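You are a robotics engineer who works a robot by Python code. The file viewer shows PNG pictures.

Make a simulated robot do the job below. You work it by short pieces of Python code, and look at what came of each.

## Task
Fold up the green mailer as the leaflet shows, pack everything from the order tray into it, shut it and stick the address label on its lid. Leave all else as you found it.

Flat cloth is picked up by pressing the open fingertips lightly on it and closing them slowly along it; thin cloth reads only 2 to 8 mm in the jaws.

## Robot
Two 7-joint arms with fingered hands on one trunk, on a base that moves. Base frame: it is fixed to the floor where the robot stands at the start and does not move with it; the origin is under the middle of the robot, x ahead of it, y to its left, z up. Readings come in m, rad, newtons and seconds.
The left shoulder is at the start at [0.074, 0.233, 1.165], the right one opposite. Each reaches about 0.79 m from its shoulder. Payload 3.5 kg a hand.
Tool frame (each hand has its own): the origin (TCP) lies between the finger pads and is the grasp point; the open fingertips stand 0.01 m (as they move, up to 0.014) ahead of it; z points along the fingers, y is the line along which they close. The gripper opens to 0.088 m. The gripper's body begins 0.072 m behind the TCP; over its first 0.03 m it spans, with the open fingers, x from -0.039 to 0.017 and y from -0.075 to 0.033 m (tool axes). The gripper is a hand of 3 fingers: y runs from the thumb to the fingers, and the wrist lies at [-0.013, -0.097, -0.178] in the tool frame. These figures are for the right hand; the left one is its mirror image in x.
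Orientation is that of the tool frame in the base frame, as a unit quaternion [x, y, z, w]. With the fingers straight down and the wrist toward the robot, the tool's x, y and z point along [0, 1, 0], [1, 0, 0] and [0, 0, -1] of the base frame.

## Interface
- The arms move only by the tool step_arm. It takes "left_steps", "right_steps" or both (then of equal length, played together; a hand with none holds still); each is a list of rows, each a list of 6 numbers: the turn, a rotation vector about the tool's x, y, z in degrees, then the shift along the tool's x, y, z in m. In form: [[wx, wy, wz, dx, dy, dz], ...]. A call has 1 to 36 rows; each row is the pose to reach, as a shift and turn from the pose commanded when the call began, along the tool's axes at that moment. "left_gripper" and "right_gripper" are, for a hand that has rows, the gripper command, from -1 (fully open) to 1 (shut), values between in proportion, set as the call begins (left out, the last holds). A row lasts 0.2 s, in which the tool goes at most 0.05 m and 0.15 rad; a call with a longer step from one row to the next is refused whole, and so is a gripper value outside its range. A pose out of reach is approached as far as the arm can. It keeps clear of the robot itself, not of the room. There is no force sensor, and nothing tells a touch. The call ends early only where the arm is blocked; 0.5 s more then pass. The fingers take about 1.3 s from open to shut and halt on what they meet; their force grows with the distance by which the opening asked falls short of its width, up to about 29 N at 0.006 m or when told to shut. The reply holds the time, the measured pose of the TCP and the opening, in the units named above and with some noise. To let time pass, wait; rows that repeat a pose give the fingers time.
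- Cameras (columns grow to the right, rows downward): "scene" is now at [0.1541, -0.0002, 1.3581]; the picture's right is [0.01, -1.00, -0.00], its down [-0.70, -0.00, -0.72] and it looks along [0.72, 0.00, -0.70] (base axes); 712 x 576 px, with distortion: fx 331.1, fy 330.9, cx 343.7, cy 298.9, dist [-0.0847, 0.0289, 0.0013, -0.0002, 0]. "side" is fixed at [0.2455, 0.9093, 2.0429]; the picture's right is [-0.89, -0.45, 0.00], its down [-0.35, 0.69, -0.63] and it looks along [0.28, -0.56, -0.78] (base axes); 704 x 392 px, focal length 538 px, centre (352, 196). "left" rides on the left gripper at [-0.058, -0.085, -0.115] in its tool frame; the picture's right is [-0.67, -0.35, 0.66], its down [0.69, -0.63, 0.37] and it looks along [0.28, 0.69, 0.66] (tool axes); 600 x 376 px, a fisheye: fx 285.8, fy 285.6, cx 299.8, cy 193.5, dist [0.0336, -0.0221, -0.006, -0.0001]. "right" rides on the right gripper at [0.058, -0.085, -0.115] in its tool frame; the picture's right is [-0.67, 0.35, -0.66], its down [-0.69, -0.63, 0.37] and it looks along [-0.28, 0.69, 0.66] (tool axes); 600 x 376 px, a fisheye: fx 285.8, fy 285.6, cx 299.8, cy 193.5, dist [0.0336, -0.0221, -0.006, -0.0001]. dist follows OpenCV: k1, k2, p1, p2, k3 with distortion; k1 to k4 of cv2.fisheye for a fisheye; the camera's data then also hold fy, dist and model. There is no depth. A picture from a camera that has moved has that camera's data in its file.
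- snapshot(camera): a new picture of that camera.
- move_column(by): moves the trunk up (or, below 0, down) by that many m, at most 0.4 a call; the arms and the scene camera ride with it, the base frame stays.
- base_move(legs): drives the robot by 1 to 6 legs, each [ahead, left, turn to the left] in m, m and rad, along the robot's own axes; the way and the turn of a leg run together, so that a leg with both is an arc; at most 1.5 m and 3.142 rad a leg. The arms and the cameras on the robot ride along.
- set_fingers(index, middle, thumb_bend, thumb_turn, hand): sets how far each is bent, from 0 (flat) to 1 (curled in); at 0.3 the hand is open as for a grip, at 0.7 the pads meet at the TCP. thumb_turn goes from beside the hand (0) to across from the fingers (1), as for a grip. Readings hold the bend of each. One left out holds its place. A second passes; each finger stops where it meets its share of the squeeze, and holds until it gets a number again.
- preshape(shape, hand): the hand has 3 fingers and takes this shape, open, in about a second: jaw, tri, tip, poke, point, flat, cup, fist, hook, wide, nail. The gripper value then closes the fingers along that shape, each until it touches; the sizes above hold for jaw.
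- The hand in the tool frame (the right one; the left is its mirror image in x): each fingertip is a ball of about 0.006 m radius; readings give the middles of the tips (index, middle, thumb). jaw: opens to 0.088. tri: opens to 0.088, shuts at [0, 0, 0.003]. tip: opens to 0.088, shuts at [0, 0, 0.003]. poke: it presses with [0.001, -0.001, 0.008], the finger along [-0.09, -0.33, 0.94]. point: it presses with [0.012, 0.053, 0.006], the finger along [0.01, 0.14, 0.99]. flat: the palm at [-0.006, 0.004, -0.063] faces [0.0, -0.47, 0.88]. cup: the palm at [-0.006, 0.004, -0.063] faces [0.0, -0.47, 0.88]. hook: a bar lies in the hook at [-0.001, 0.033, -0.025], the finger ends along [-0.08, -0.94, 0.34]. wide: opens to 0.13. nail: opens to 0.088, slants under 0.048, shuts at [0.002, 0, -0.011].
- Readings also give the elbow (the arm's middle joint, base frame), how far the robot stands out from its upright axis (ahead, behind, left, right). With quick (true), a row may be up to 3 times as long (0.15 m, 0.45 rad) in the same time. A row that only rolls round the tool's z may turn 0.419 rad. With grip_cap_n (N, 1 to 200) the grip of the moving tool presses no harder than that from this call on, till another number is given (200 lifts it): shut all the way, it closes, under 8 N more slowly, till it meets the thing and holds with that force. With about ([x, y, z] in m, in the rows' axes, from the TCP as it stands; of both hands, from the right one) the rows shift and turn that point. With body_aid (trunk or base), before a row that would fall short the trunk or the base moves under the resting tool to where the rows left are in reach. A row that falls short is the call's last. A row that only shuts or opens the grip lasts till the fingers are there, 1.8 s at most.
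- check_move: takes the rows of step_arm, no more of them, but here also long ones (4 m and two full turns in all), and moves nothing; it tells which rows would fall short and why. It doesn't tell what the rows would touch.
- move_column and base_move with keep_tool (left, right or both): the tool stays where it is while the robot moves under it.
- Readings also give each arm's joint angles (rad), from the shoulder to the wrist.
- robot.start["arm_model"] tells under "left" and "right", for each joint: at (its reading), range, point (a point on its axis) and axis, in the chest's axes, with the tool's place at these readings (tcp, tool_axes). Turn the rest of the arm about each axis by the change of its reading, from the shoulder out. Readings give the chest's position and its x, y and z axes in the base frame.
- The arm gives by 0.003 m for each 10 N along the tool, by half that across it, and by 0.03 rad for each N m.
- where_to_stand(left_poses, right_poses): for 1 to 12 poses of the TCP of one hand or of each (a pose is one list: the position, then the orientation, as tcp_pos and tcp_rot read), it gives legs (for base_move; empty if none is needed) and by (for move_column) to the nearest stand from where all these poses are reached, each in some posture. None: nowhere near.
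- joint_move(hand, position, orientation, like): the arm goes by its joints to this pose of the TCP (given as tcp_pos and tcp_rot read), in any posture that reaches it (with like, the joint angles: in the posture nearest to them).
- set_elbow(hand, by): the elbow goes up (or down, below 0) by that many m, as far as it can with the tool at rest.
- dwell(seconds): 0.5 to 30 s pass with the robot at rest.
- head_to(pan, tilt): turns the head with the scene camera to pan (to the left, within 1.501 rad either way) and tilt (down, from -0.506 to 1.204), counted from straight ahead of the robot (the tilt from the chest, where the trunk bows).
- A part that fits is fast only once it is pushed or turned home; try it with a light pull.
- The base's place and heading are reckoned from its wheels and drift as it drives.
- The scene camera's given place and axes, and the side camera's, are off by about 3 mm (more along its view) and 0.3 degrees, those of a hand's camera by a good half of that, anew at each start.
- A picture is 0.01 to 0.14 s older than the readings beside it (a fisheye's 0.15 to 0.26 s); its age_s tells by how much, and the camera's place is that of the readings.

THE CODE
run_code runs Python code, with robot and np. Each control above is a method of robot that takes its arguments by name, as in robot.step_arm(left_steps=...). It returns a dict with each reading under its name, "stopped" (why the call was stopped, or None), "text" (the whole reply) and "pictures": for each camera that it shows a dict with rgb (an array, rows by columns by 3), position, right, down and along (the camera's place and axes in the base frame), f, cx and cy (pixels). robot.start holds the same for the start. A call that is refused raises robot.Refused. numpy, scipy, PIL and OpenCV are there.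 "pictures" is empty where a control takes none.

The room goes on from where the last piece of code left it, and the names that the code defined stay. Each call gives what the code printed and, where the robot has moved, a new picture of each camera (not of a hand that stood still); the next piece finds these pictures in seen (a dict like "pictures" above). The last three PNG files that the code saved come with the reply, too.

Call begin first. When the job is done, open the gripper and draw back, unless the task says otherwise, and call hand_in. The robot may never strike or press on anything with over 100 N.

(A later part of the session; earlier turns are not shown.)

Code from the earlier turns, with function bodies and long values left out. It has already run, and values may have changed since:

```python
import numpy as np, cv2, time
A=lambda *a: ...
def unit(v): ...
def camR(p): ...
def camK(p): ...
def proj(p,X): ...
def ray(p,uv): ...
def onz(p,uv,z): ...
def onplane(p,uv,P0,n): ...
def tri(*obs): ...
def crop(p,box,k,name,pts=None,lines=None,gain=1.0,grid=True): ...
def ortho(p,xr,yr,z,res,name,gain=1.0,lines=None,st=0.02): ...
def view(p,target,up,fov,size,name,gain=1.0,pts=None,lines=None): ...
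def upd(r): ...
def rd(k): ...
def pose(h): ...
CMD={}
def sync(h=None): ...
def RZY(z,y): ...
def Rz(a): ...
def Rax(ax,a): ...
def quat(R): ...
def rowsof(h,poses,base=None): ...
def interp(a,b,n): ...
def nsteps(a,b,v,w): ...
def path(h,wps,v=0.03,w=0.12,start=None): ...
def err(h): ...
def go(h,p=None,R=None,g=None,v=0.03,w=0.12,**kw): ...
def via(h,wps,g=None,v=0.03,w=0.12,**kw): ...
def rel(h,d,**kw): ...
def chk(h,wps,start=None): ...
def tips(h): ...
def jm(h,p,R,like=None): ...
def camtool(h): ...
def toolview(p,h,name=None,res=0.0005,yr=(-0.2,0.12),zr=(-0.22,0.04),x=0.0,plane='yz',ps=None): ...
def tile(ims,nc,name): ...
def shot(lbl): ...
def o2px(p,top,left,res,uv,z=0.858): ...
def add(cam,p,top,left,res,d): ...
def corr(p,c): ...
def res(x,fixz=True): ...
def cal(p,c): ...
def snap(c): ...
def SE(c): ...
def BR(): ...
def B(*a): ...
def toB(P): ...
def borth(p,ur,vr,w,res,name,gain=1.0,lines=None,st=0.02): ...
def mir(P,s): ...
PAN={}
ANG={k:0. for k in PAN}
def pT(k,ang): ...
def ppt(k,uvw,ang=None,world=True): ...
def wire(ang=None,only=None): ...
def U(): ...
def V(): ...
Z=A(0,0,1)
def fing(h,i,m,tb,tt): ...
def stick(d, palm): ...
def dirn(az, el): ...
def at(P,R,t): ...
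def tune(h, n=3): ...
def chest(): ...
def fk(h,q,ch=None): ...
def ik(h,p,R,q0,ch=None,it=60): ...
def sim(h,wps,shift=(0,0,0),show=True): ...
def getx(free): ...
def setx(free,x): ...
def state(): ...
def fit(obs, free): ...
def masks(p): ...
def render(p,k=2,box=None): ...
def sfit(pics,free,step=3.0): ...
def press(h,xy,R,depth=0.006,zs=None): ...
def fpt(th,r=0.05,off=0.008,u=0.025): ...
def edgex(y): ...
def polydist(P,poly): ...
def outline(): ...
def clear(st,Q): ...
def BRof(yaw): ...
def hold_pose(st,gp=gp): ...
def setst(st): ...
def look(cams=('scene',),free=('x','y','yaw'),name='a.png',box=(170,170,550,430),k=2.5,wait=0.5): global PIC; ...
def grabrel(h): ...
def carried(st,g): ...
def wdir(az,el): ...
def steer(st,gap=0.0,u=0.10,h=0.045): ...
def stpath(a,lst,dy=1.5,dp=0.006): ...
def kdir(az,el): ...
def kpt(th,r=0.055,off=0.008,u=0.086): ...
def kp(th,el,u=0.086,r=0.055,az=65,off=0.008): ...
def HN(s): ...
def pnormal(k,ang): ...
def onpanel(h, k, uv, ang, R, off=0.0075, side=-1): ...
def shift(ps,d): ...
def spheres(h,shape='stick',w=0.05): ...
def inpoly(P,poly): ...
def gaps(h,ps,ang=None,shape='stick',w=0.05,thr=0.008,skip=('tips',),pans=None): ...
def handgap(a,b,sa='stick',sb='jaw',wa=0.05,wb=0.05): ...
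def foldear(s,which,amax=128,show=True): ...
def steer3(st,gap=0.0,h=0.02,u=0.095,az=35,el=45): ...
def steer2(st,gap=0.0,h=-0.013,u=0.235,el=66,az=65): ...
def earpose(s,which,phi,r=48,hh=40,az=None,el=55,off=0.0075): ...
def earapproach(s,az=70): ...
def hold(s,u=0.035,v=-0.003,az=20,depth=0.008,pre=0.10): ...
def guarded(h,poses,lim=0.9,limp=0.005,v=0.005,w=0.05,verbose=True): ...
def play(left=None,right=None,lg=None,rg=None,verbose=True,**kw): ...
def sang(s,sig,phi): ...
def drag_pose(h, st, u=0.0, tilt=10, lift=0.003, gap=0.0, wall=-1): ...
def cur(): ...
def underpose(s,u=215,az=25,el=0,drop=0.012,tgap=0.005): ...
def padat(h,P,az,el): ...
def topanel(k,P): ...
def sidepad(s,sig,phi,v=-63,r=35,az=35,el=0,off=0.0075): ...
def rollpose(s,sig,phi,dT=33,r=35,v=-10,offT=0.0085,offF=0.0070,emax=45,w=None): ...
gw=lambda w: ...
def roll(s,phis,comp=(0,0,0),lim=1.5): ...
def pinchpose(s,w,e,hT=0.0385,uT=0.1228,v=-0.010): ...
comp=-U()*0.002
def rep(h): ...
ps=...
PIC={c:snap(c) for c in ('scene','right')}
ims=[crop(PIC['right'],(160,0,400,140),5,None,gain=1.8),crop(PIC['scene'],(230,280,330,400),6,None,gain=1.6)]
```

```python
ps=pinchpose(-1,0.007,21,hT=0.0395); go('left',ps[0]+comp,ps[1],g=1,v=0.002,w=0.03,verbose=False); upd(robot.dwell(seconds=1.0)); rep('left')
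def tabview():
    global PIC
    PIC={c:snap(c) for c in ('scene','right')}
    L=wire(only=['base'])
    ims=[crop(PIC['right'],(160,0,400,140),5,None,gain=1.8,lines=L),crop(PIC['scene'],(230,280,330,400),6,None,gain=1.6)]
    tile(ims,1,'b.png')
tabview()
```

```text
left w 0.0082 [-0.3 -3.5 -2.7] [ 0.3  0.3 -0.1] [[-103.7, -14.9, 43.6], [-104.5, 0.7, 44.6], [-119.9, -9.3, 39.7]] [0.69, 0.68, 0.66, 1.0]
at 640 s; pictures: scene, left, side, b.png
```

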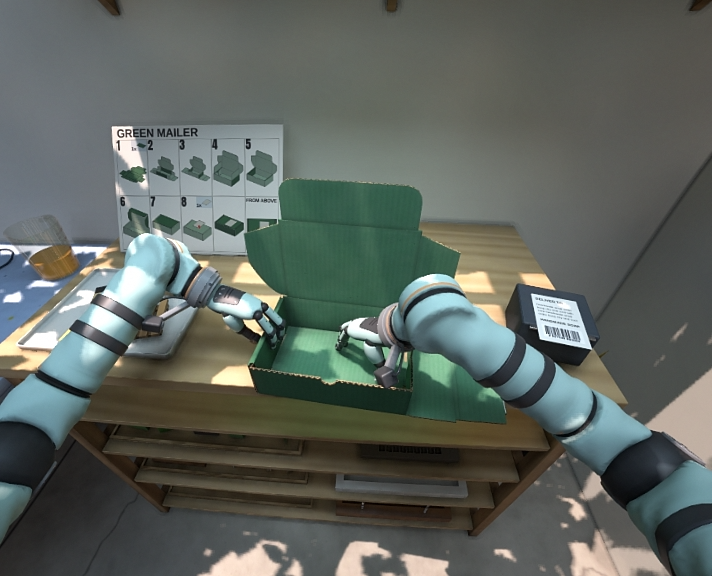

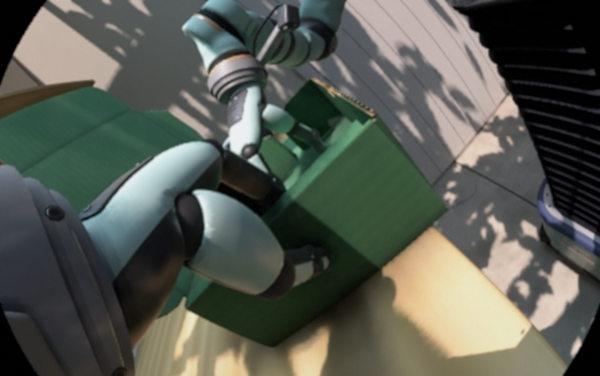

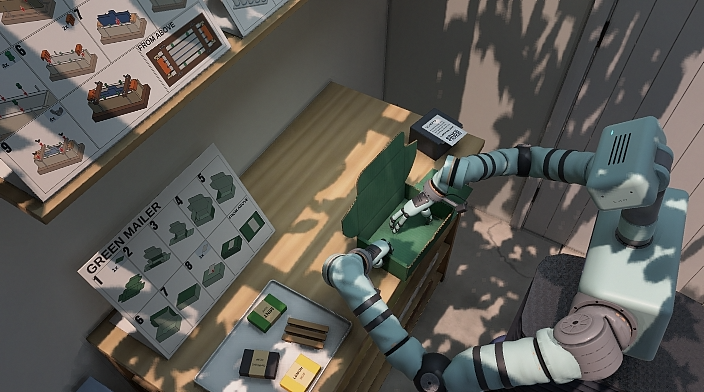

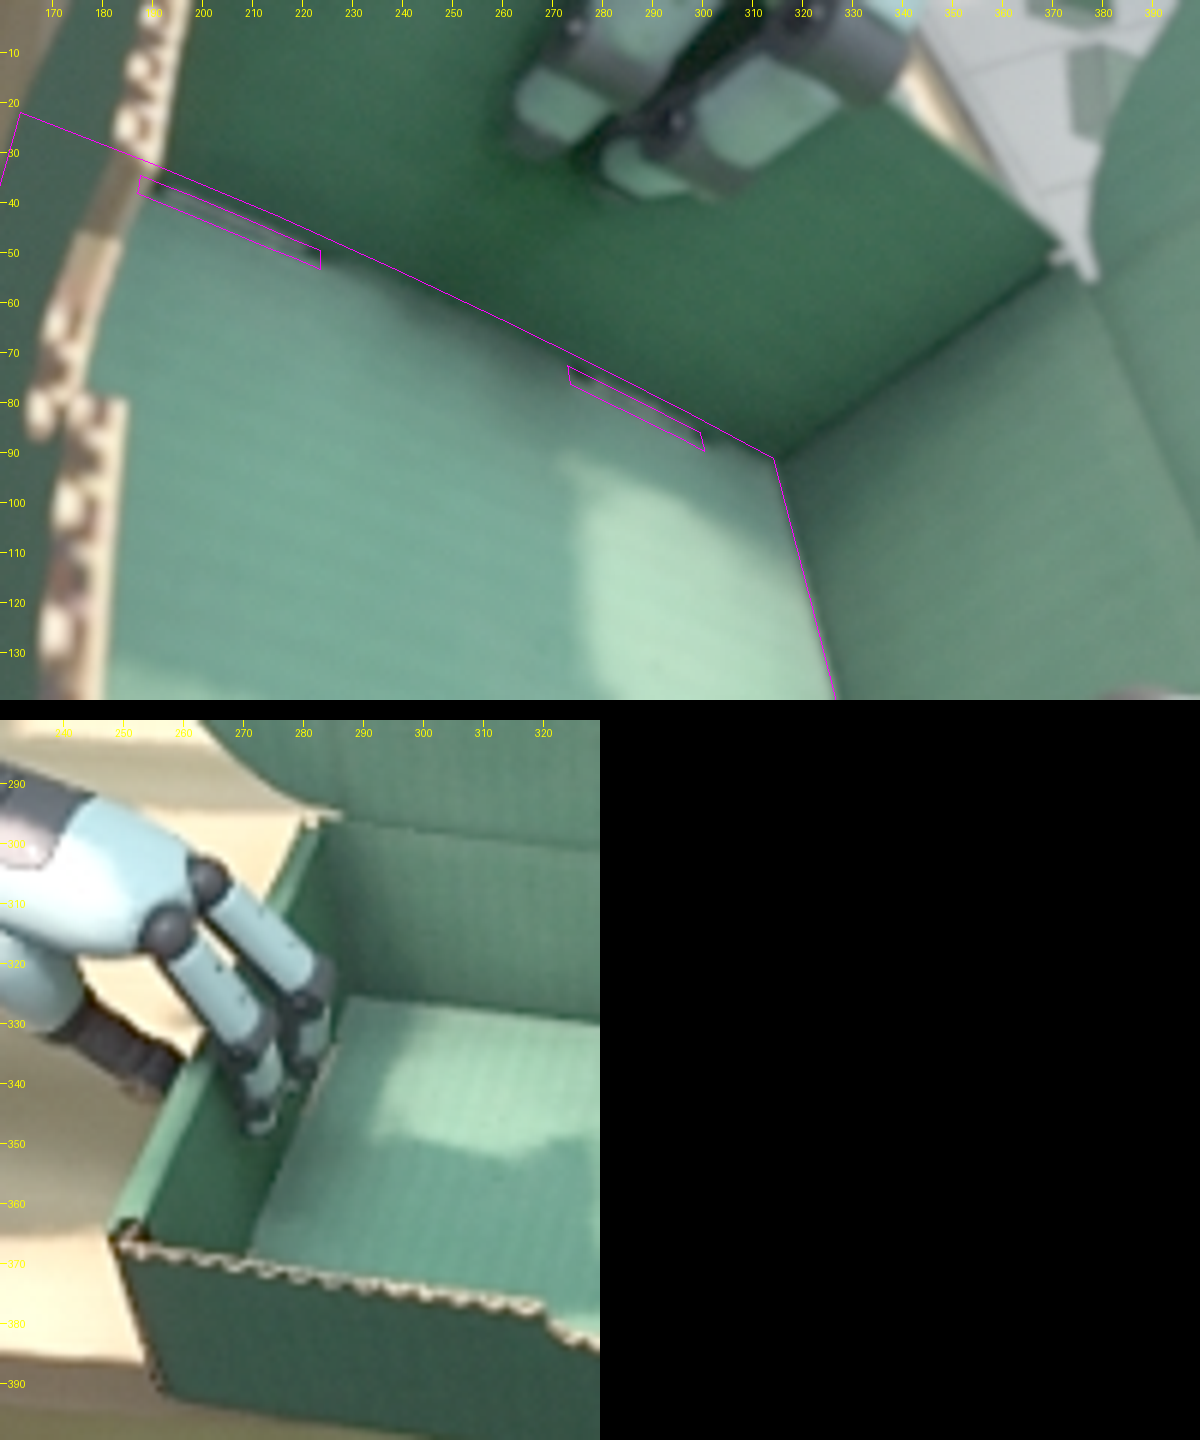

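```python
ps=pinchpose(-1,0.006,9,hT=0.0395); go('left',ps[0]+comp,ps[1],g=1,v=0.002,w=0.04,verbose=False); upd(robot.dwell(seconds=0.5)); rep('left')
p1=snap('right')
p,R=CMD['left']
play(left=[(p,R)]*3,lg=gw(0.035)); upd(robot.dwell(seconds=1.0)); rep('left')
go('left',p+Z*0.075-U()*0.005,R,v=0.015)
ANG.update(sang(-1,90,180)); ANG.update(F=86)
look(cams=('scene','side','left','right'),free=('x','y','yaw','F','K'),box=(150,250,400,440),k=3.8)
tile([crop(p1,(160,0,400,140),5,None,gain=1.8),crop(PIC['right'],(160,0,400,140),5,None,gain=1.8)],1,'b.png')
```

```text
left w 0.0071 [-0.2 -2.7 -1.7] [-0.2  0.3 -0. ] [[-105.7, -14.5, 41.4], [-104.6, -2.0, 41.7], [-121.4, -9.5, 39.8]] [0.7, 0.69, 0.67, 1.0]
left at [0.5043 0.2204 0.8942] err mm [ 0.3 -3.3 -0.7] deg [-0.1  0.2 -0.1] w 0.035
left w 0.0350 [ 0.3 -3.3 -0.6] [-0.1  0.2 -0.1] [[-90.1, -14.8, 44.6], [-89.9, -0.9, 43.6], [-136.4, -9.9, 37.7]] [0.54, 0.54, 0.53, 1.0]
left at [0.5041 0.2258 0.9683] err mm [-0.7 -2.8 -1.6] deg [ 0.   0.1 -0.1] w 0.035
o [0.4941 0.108  0.851 ] yaw -9.6 F=92 K=87 eFr=91 eKr=88 eFl=90 eKl=90 Sl=90 Rl=90 Il=90
at 650 s; pictures: scene, left, side, a.png, b.png
```

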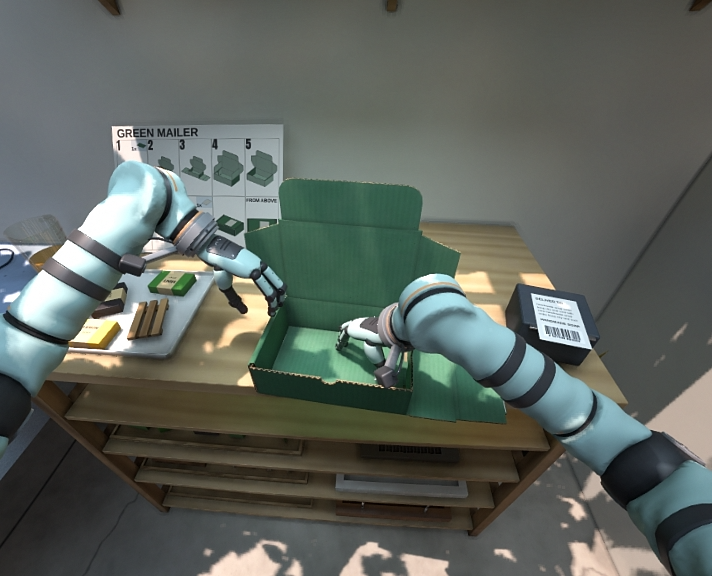

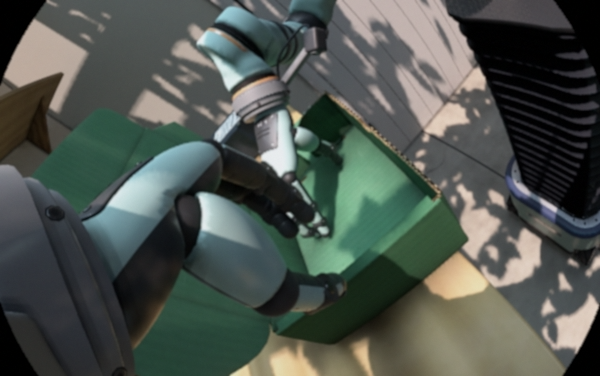

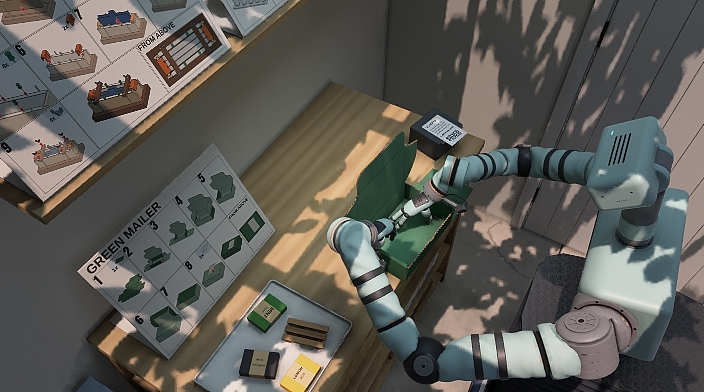

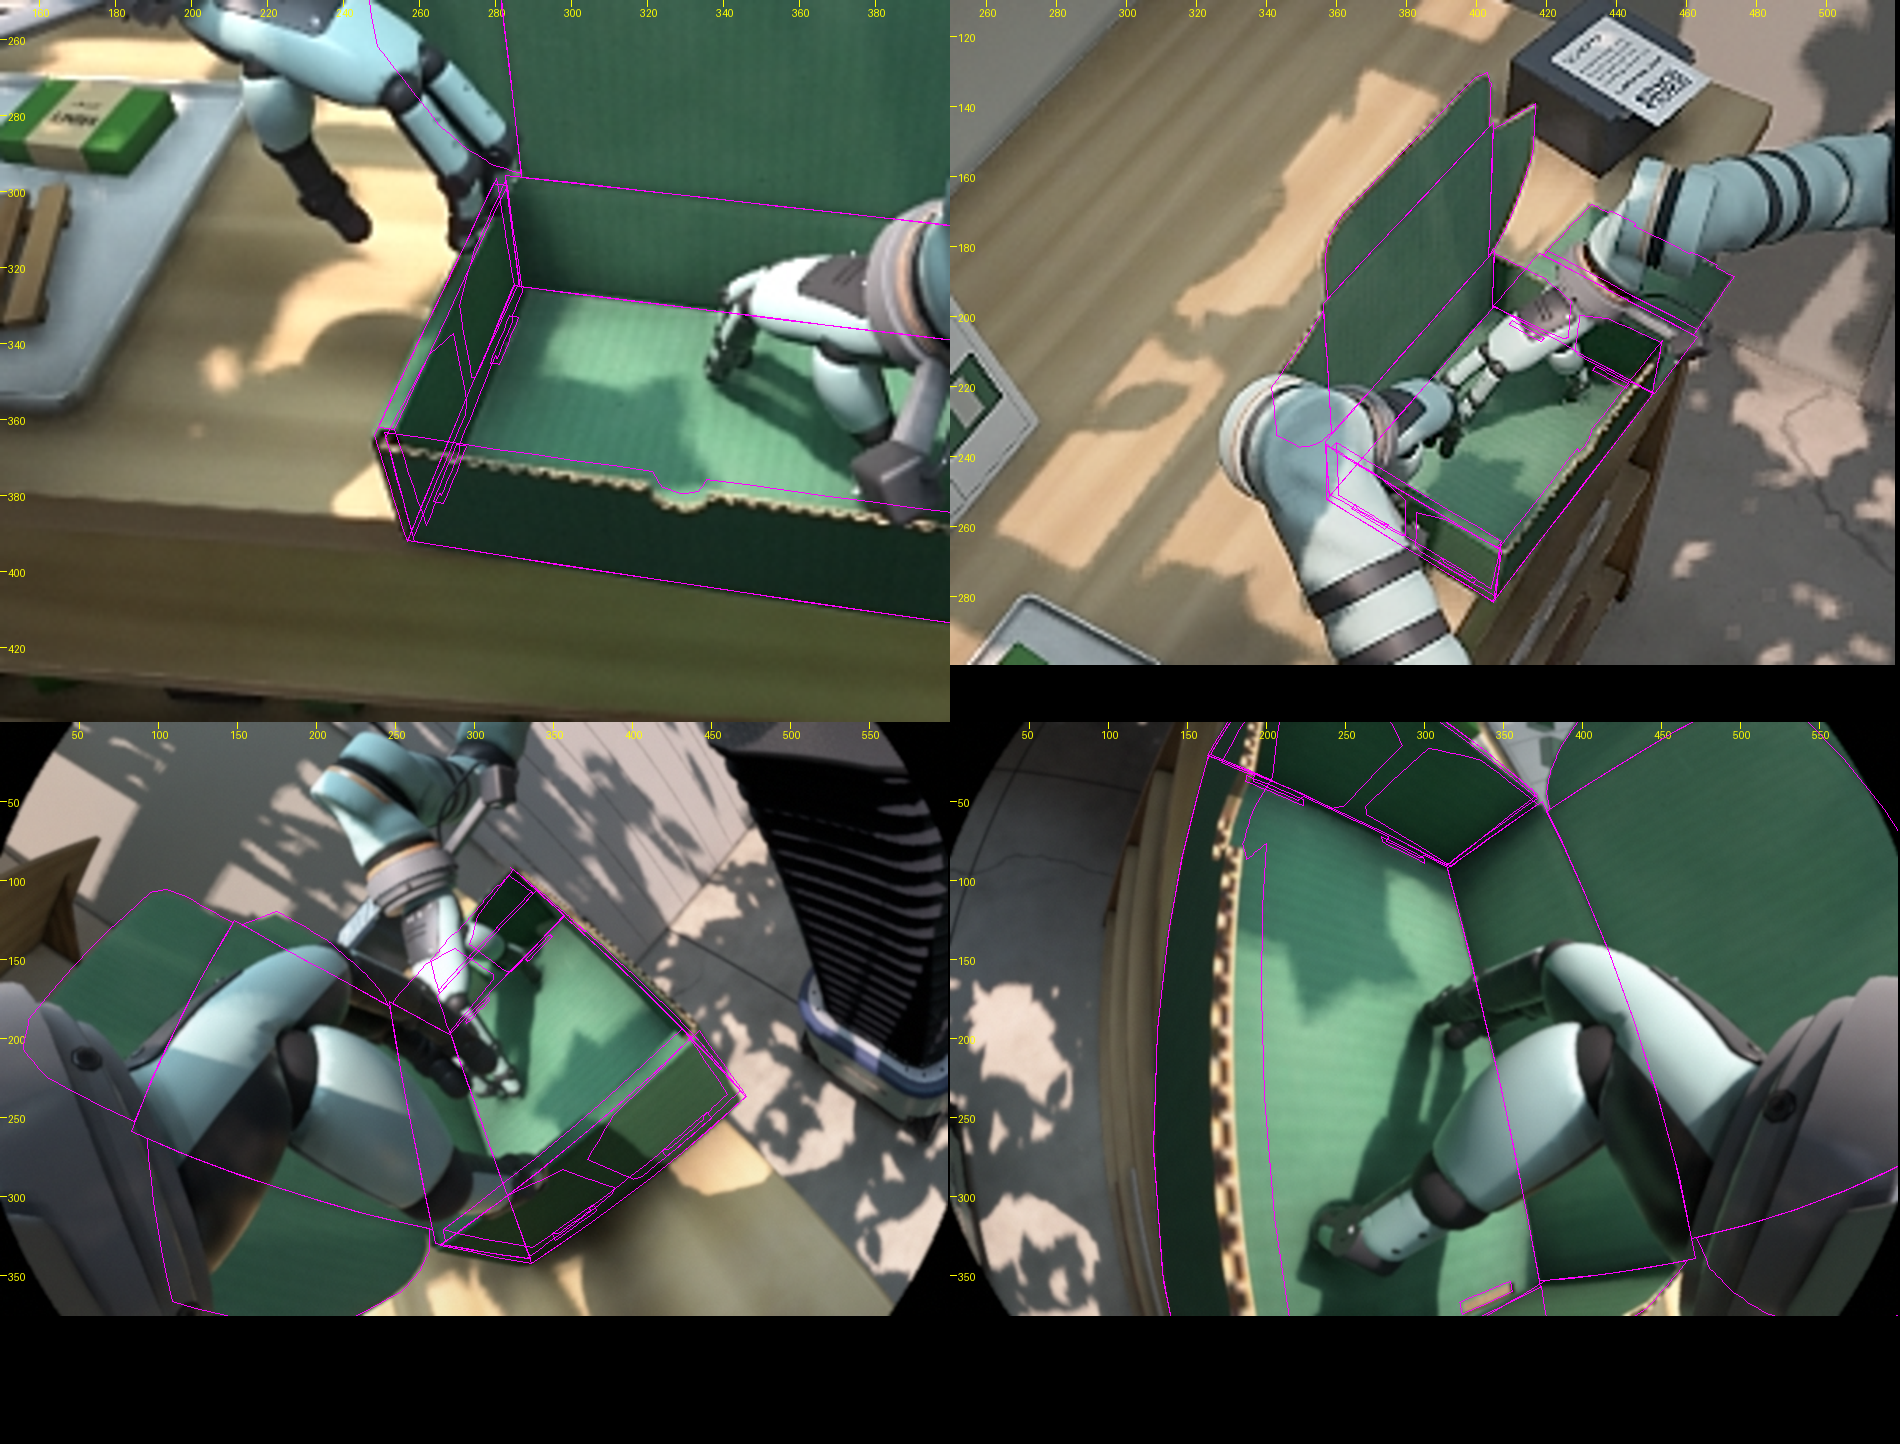

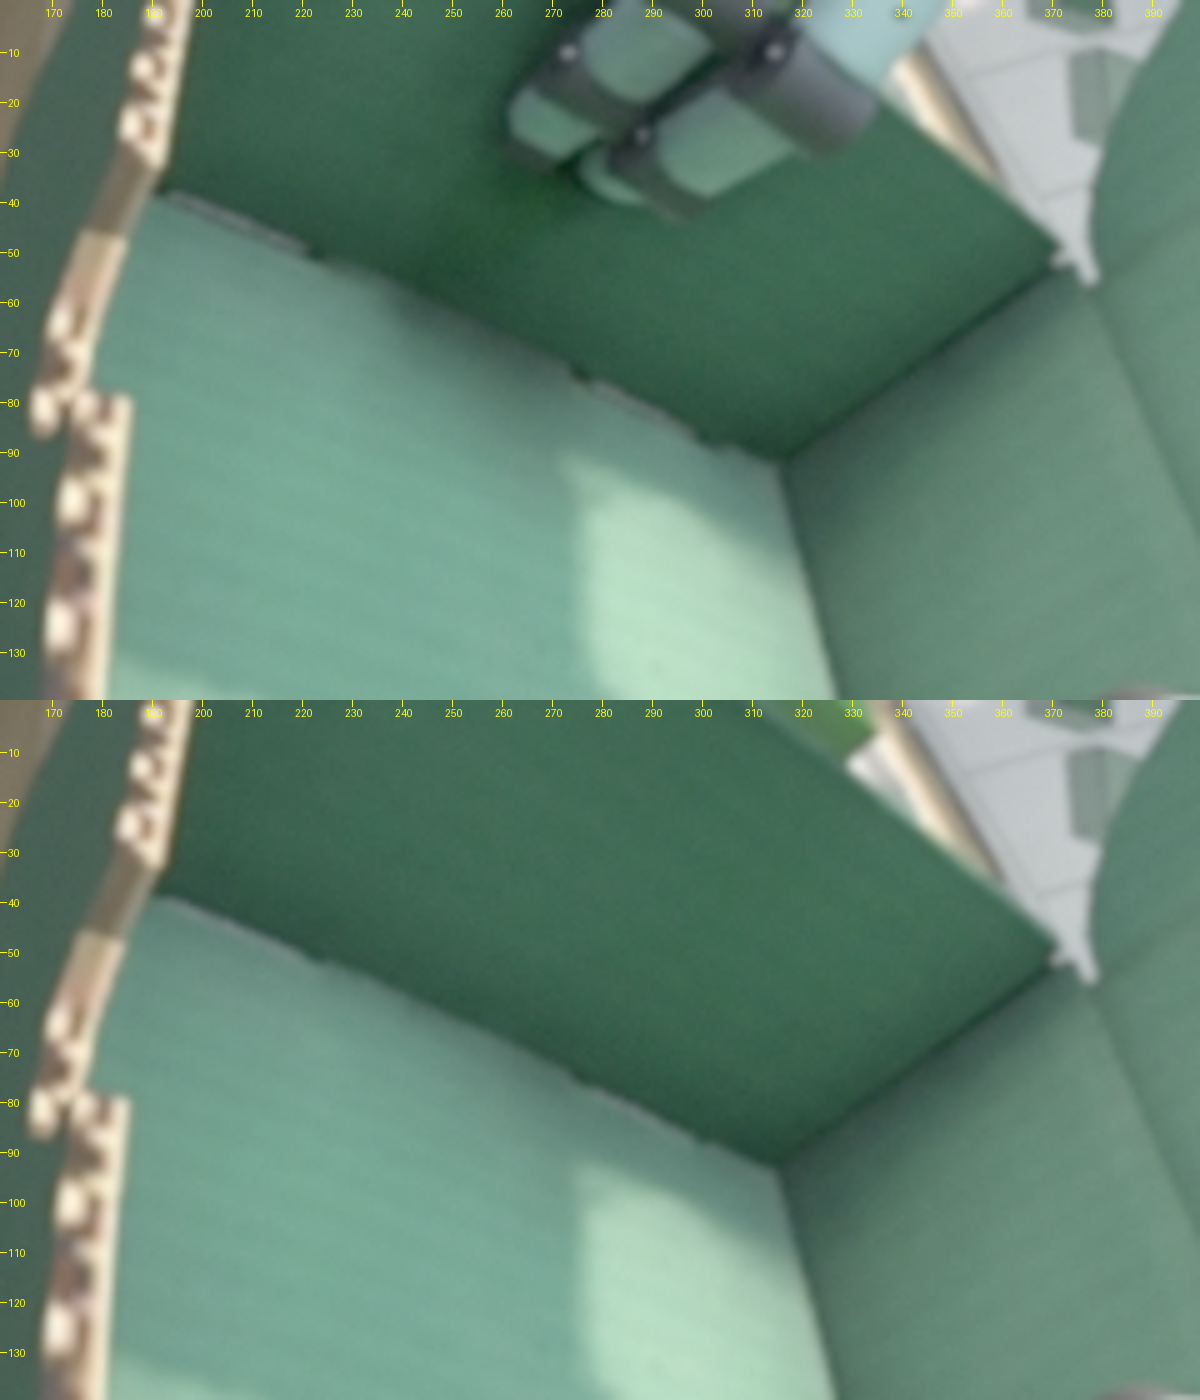

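```python
ANG.update(F=85.5)
p,R=CMD['right']
via('right',[(p+Z*0.03,R),(p+Z*0.12+U()*0.03-V()*0.02,R),(p+Z*0.15+U()*0.14-V()*0.07,R)],v=0.025)
Rp=RZY(-Z*np.cos(np.radians(8))+U()*np.sin(np.radians(8)),U())
Pp=B(-0.113,0.005,0.042)
print(gaps('left',(Pp,Rp),shape='jaw',w=0.03,thr=0.02))
via('left',[(Pp+Z*0.06+A(0,0.003,0),Rp),(Pp+A(0,0.003,0.001),Rp)],v=0.012)
play(left=[CMD['left']]*2,lg=1,grip_cap_n=15); rep('left')
st0=cur(); tgt=(0.499,0.208,-5.0)
def carry(ps,a,b):
    R=Rz(b[2]-a[2]); o0=A(a[0],a[1],0); o1=A(b[0],b[1],0); return (R@(ps[0]-o0)+o1,R@ps[1])
ps0=CMD['left']
W=[carry(ps0,st0,st) for st in stpath(st0,[tgt],dy=1.0,dp=0.008)]
print(chk('left',W[::3]))
play(left=W); setst(tgt)
look(cams=('scene','side'),free=('x','y','yaw'),box=(100,170,480,450),k=2.5)
```

```text
right at [ 0.3963 -0.0567  1.0037] err mm [-1.5 -1.1 -0.5] deg [ 0.2 -0.1  0.1] w 0.0832
['fing/eFl 19', 'thumb/eKl 17', 'thumb/Sl 14', 'fing/Rl 13', 'fing/Il 13']
left at [0.5179 0.2201 0.8913] err mm [-0.1 -1.5 -2.7] deg [-0.3  0.2 -0. ] w 0.0354
left at [0.5182 0.2198 0.8915] err mm [ 0.2 -1.8 -2.5] deg [-0.3  0.2  0.1] w 0.0049
left w 0.0049 [ 0.2 -1.8 -2.5] [-0.3  0.2  0.1] [[-106.9, 3.0, 38.3], [-107.3, 14.5, 38.3], [-125.1, 6.3, 37.9]] [0.7, 0.7, 0.65, 1.0]
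every row is in reach
left fingertips at the last pose, as now bent (base frame): [[0.511, 0.316, 0.891], [0.522, 0.315, 0.891], [0.515, 0.332, 0.889]]
left at [0.5117 0.3226 0.8925] err mm [-1.9 -0.5 -1.5] deg [0.2 0.2 0. ] w 0.0048
o [0.5024 0.2128 0.851 ] yaw -3.9 F=86 K=87 eFr=91 eKr=88 eFl=90 eKl=90 Sl=90 Rl=90 Il=90
at 663 s; pictures: scene, right, left, side, a.png
```

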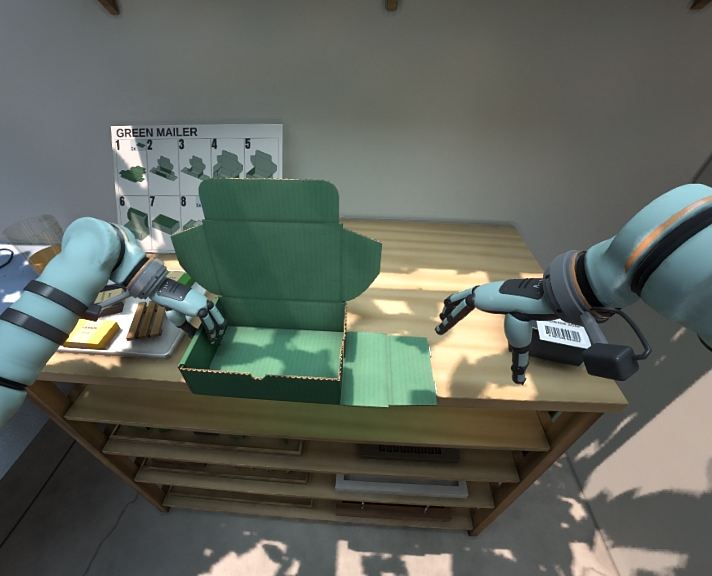

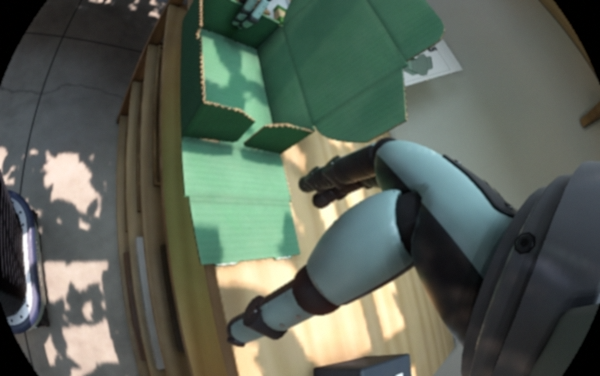

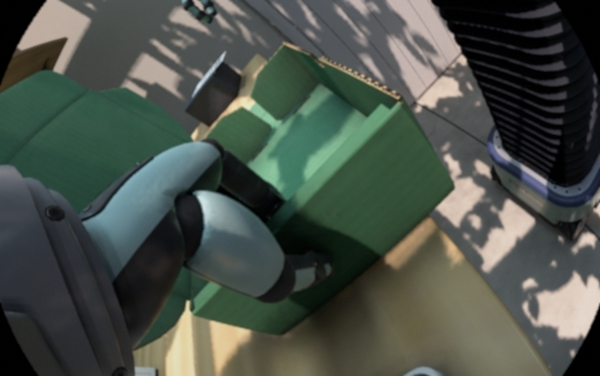

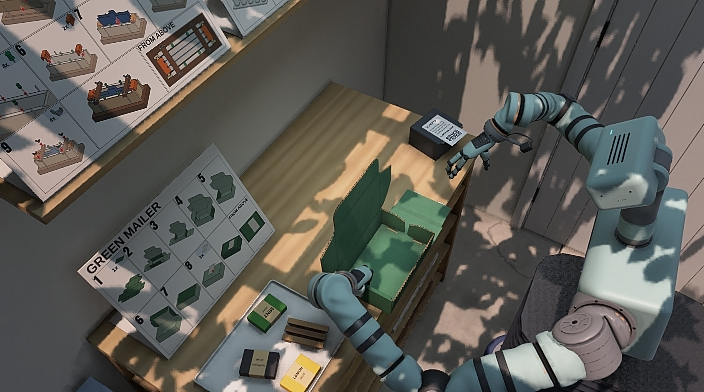

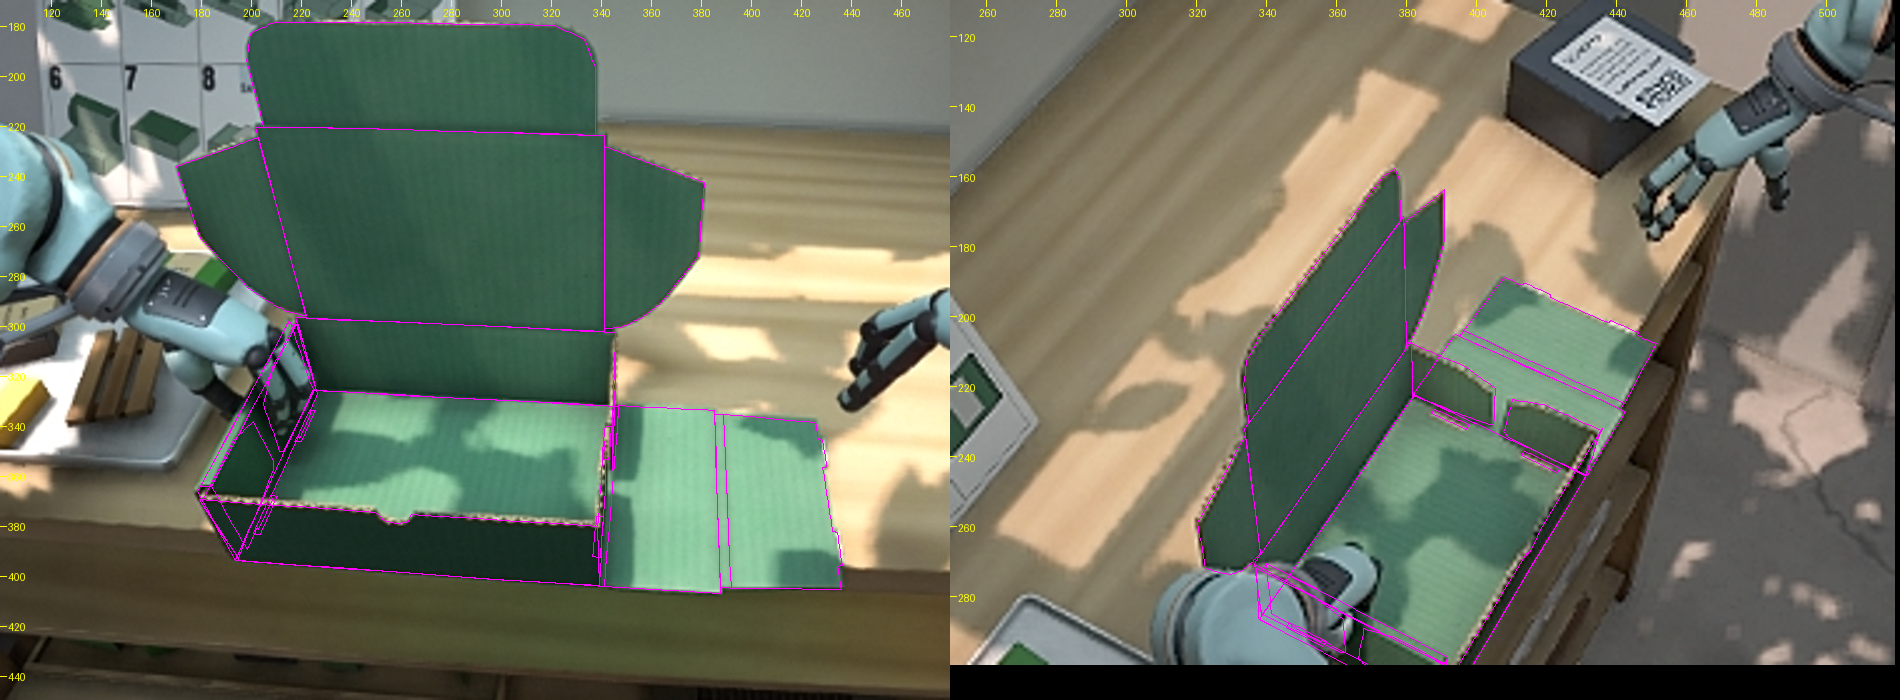

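```python
st0=cur(); tgt=(0.490,0.2128,-5.0); ps0=CMD['left']
play(left=[carry(ps0,st0,st) for st in stpath(st0,[tgt],dy=0.5,dp=0.004)]); setst(tgt)
play(left=[CMD['left']]*3,lg=gw(0.035),grip_cap_n=200)
p,R=CMD['left']; go('left',p+Z*0.075,R,v=0.015)
go('left',B(-0.11,-0.01,0.13),R,g=-1)
r=upd(robot.base_move(legs=[[0.0,0.11,0]])); sync(); print(rd('robot x, y, heading'))
look(cams=('scene','side','left','right'),free=('x','y','yaw'),box=(170,170,550,450),k=2.5)
print('overhang',[round(edgex(q[1])-q[0],3) for q in B(A([[.2275,-.07,0],[.116,-.0745,0]]))])
```

```text
left at [0.5034 0.3224 0.8922] err mm [ 0.1 -0.5 -1.8] deg [ 0.3 -0.1  0.1] w 0.0048
left at [0.5033 0.3224 0.8923] err mm [ 0.  -0.5 -1.7] deg [ 0.3 -0.1  0.1] w 0.0363
left at [0.5024 0.3216 0.968 ] err mm [-0.9 -1.3 -1. ] deg [ 0.4 -0.2  0.2] w 0.0363
left at [0.4889 0.3226 0.979 ] err mm [-0.7 -0.7 -2. ] deg [ 0.3 -0.2  0.2] w 0.0804
[-0.05, 0.2053, -0.004]
o [0.4965 0.2109 0.851 ] yaw -2.0 F=86 K=87 eFr=91 eKr=88 eFl=90 eKl=90 Sl=90 Rl=90 Il=90
overhang [np.float64(0.013), np.float64(0.019)]
at 670 s; pictures: scene, right, left, side, a.png
```

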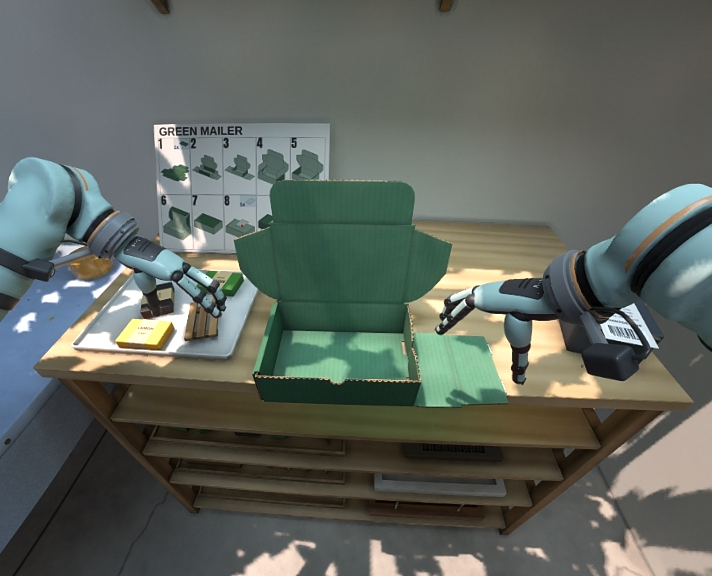

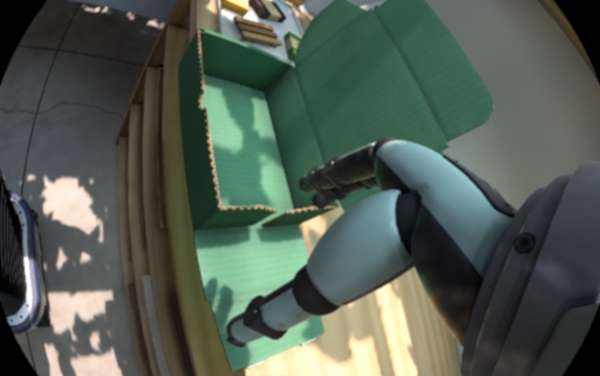

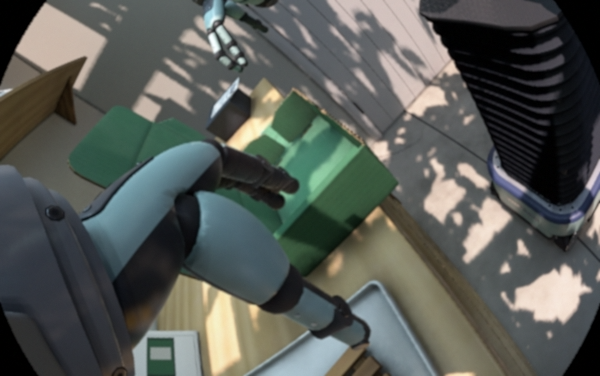

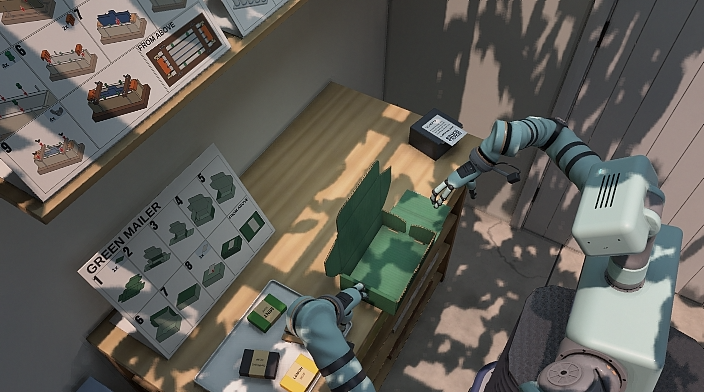

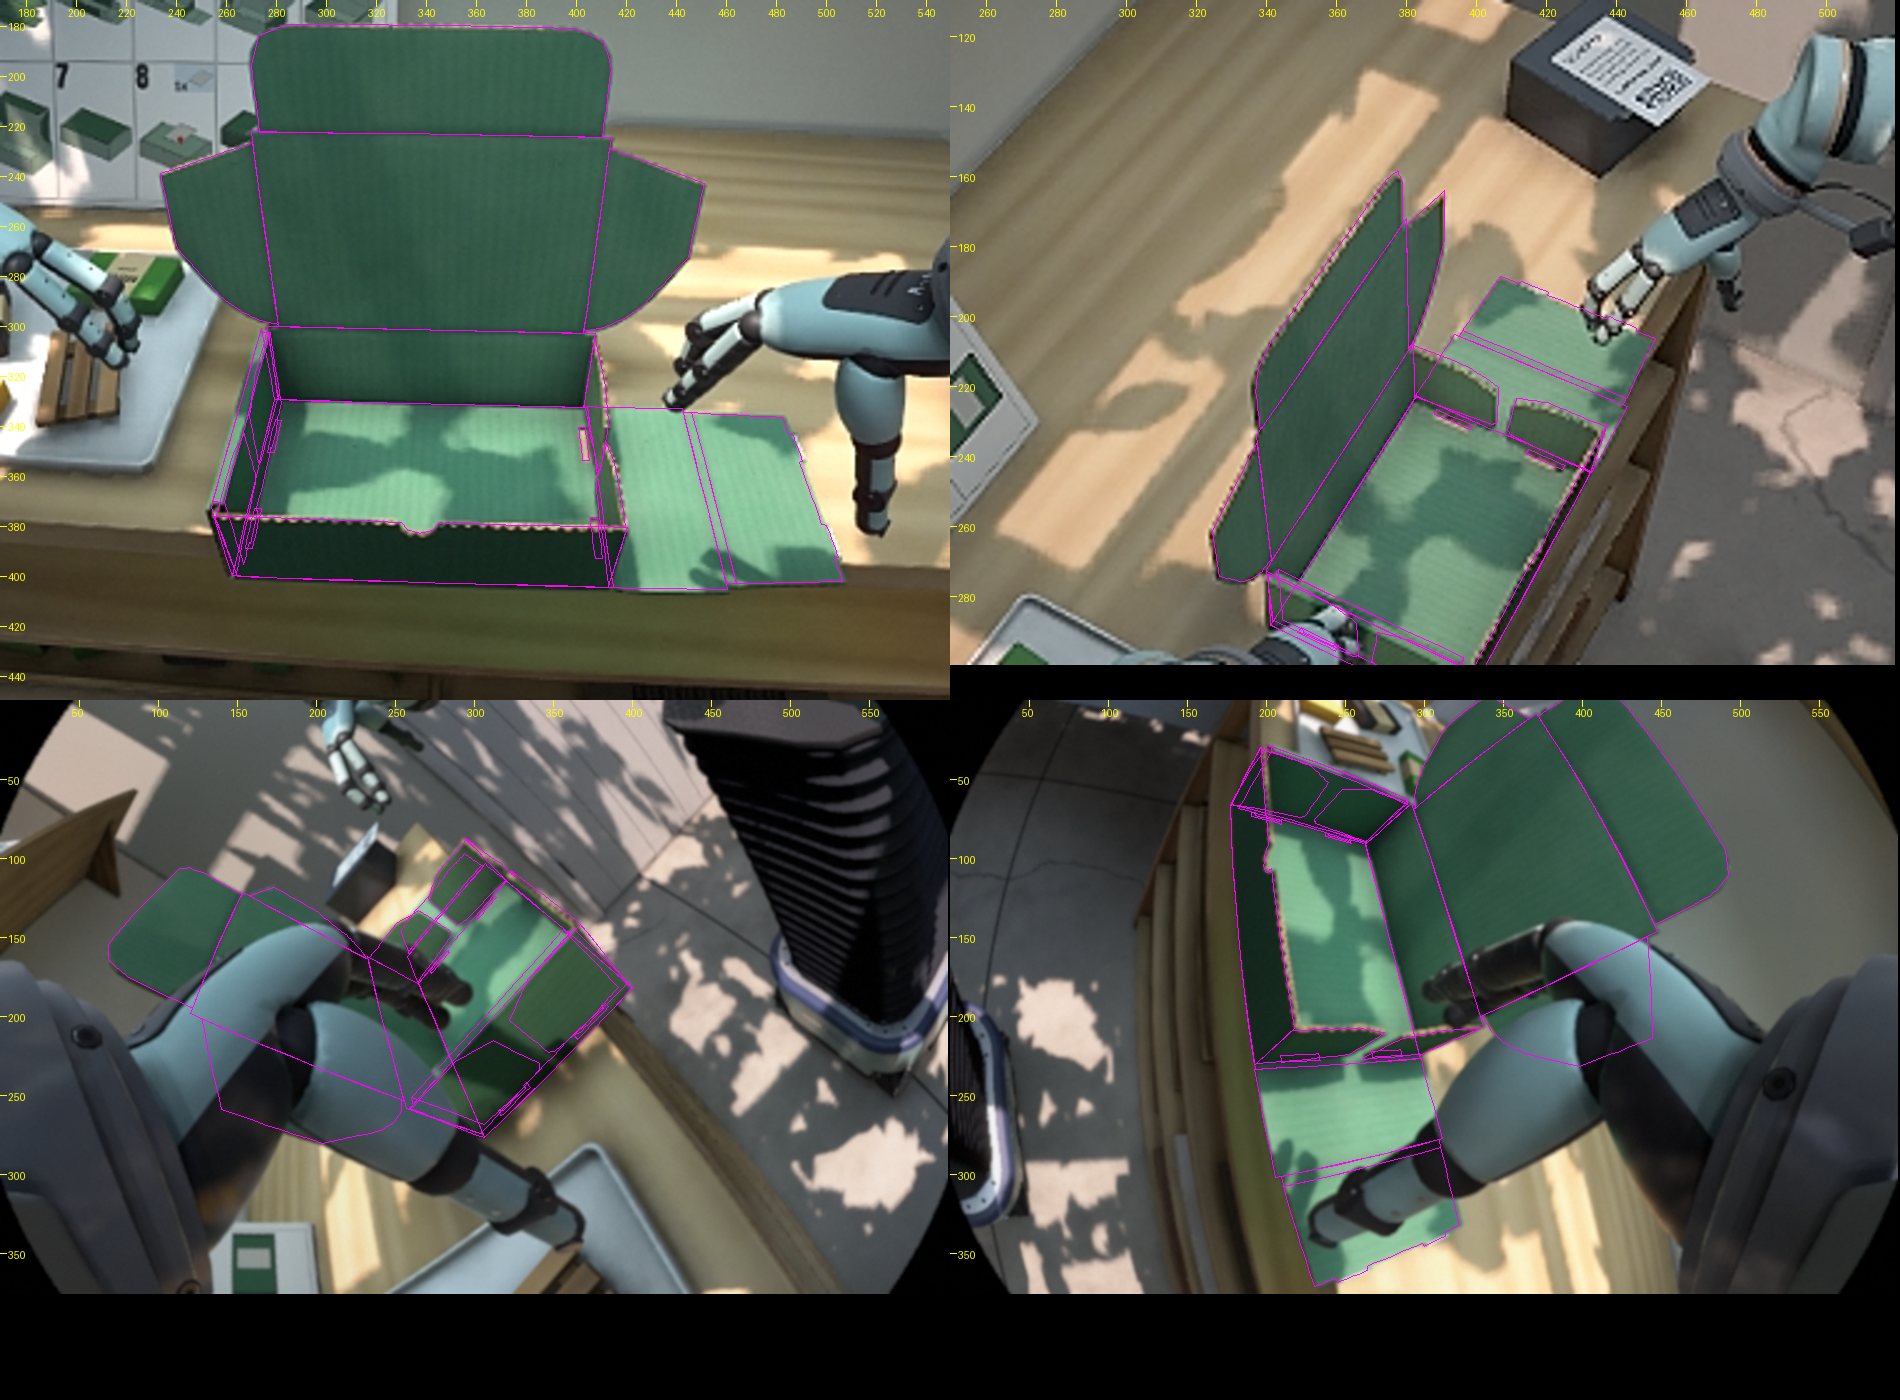

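```python
a=drag_pose('left',cur(),u=0.01,gap=0.015); tgt=(0.488,0.211,-3.5)
top=shift(a,Z*0.12+V()*0.02); low=shift(a,V()*0.02+Z*0.005)
for ps in path('left',[top,low,a],v=0.03): 
    g=gaps('left',ps,shape='jaw',w=0.088,thr=0.012,pans=[k for k in PAN if k!='base']); 
    if g: print(g)
print(handgap(CMD['right'],top,'jaw','jaw',0.088,0.088))
print(chk('left',[top,low,a,drag_pose('left',tgt,u=0.01)]))
via('left',[top,low,a],v=0.025,w=0.1)
P=path('left',[drag_pose('left',st,u=0.01) for st in stpath(cur(),[tgt],dy=1.0,dp=0.004)],v=0.005)
play(left=P); setst(tgt)
p,R=CMD['left']
go('left',p+V()*0.02+Z*0.004,R,v=0.008,verbose=False)
Rh=RZY(-Z,dirn(-45,0))@Rax([1,0,0],-0.8)
via('left',[(B(0.0,-0.002,0.018),R),(B(-0.03,0.008,0.018),Rh)],v=0.02,w=0.1,verbose=False)
look(cams=('scene','left','right'),free=('x','y','yaw'),box=(170,170,550,450))
print('overhang',[round(edgex(q[1])-q[0],3) for q in B(A([[.2275,-.07,0],[.116,-.0745,0]]))])
```

```text
fing/fing 54
every row is in reach
left fingertips at the last pose, as now bent (base frame): [[0.417, 0.155, 0.867], [0.431, 0.154, 0.863], [0.423, 0.254, 0.867]]
left at [0.4462 0.2    0.8668] err mm [-0.1 -2.7 -0.2] deg [ 0.1 -0.  -0. ] w 0.0842
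left at [0.4234 0.2039 0.8677] err mm [ 0.8 -1.1  0.7] deg [ 0.2 -0.  -0.1] w 0.0842
o [0.4891 0.2133 0.851 ] yaw -2.8 F=86 K=87 eFr=91 eKr=88 eFl=90 eKl=90 Sl=90 Rl=90 Il=90
overhang [np.float64(0.024), np.float64(0.028)]
at 680 s; pictures: scene, left, side, a.png
```

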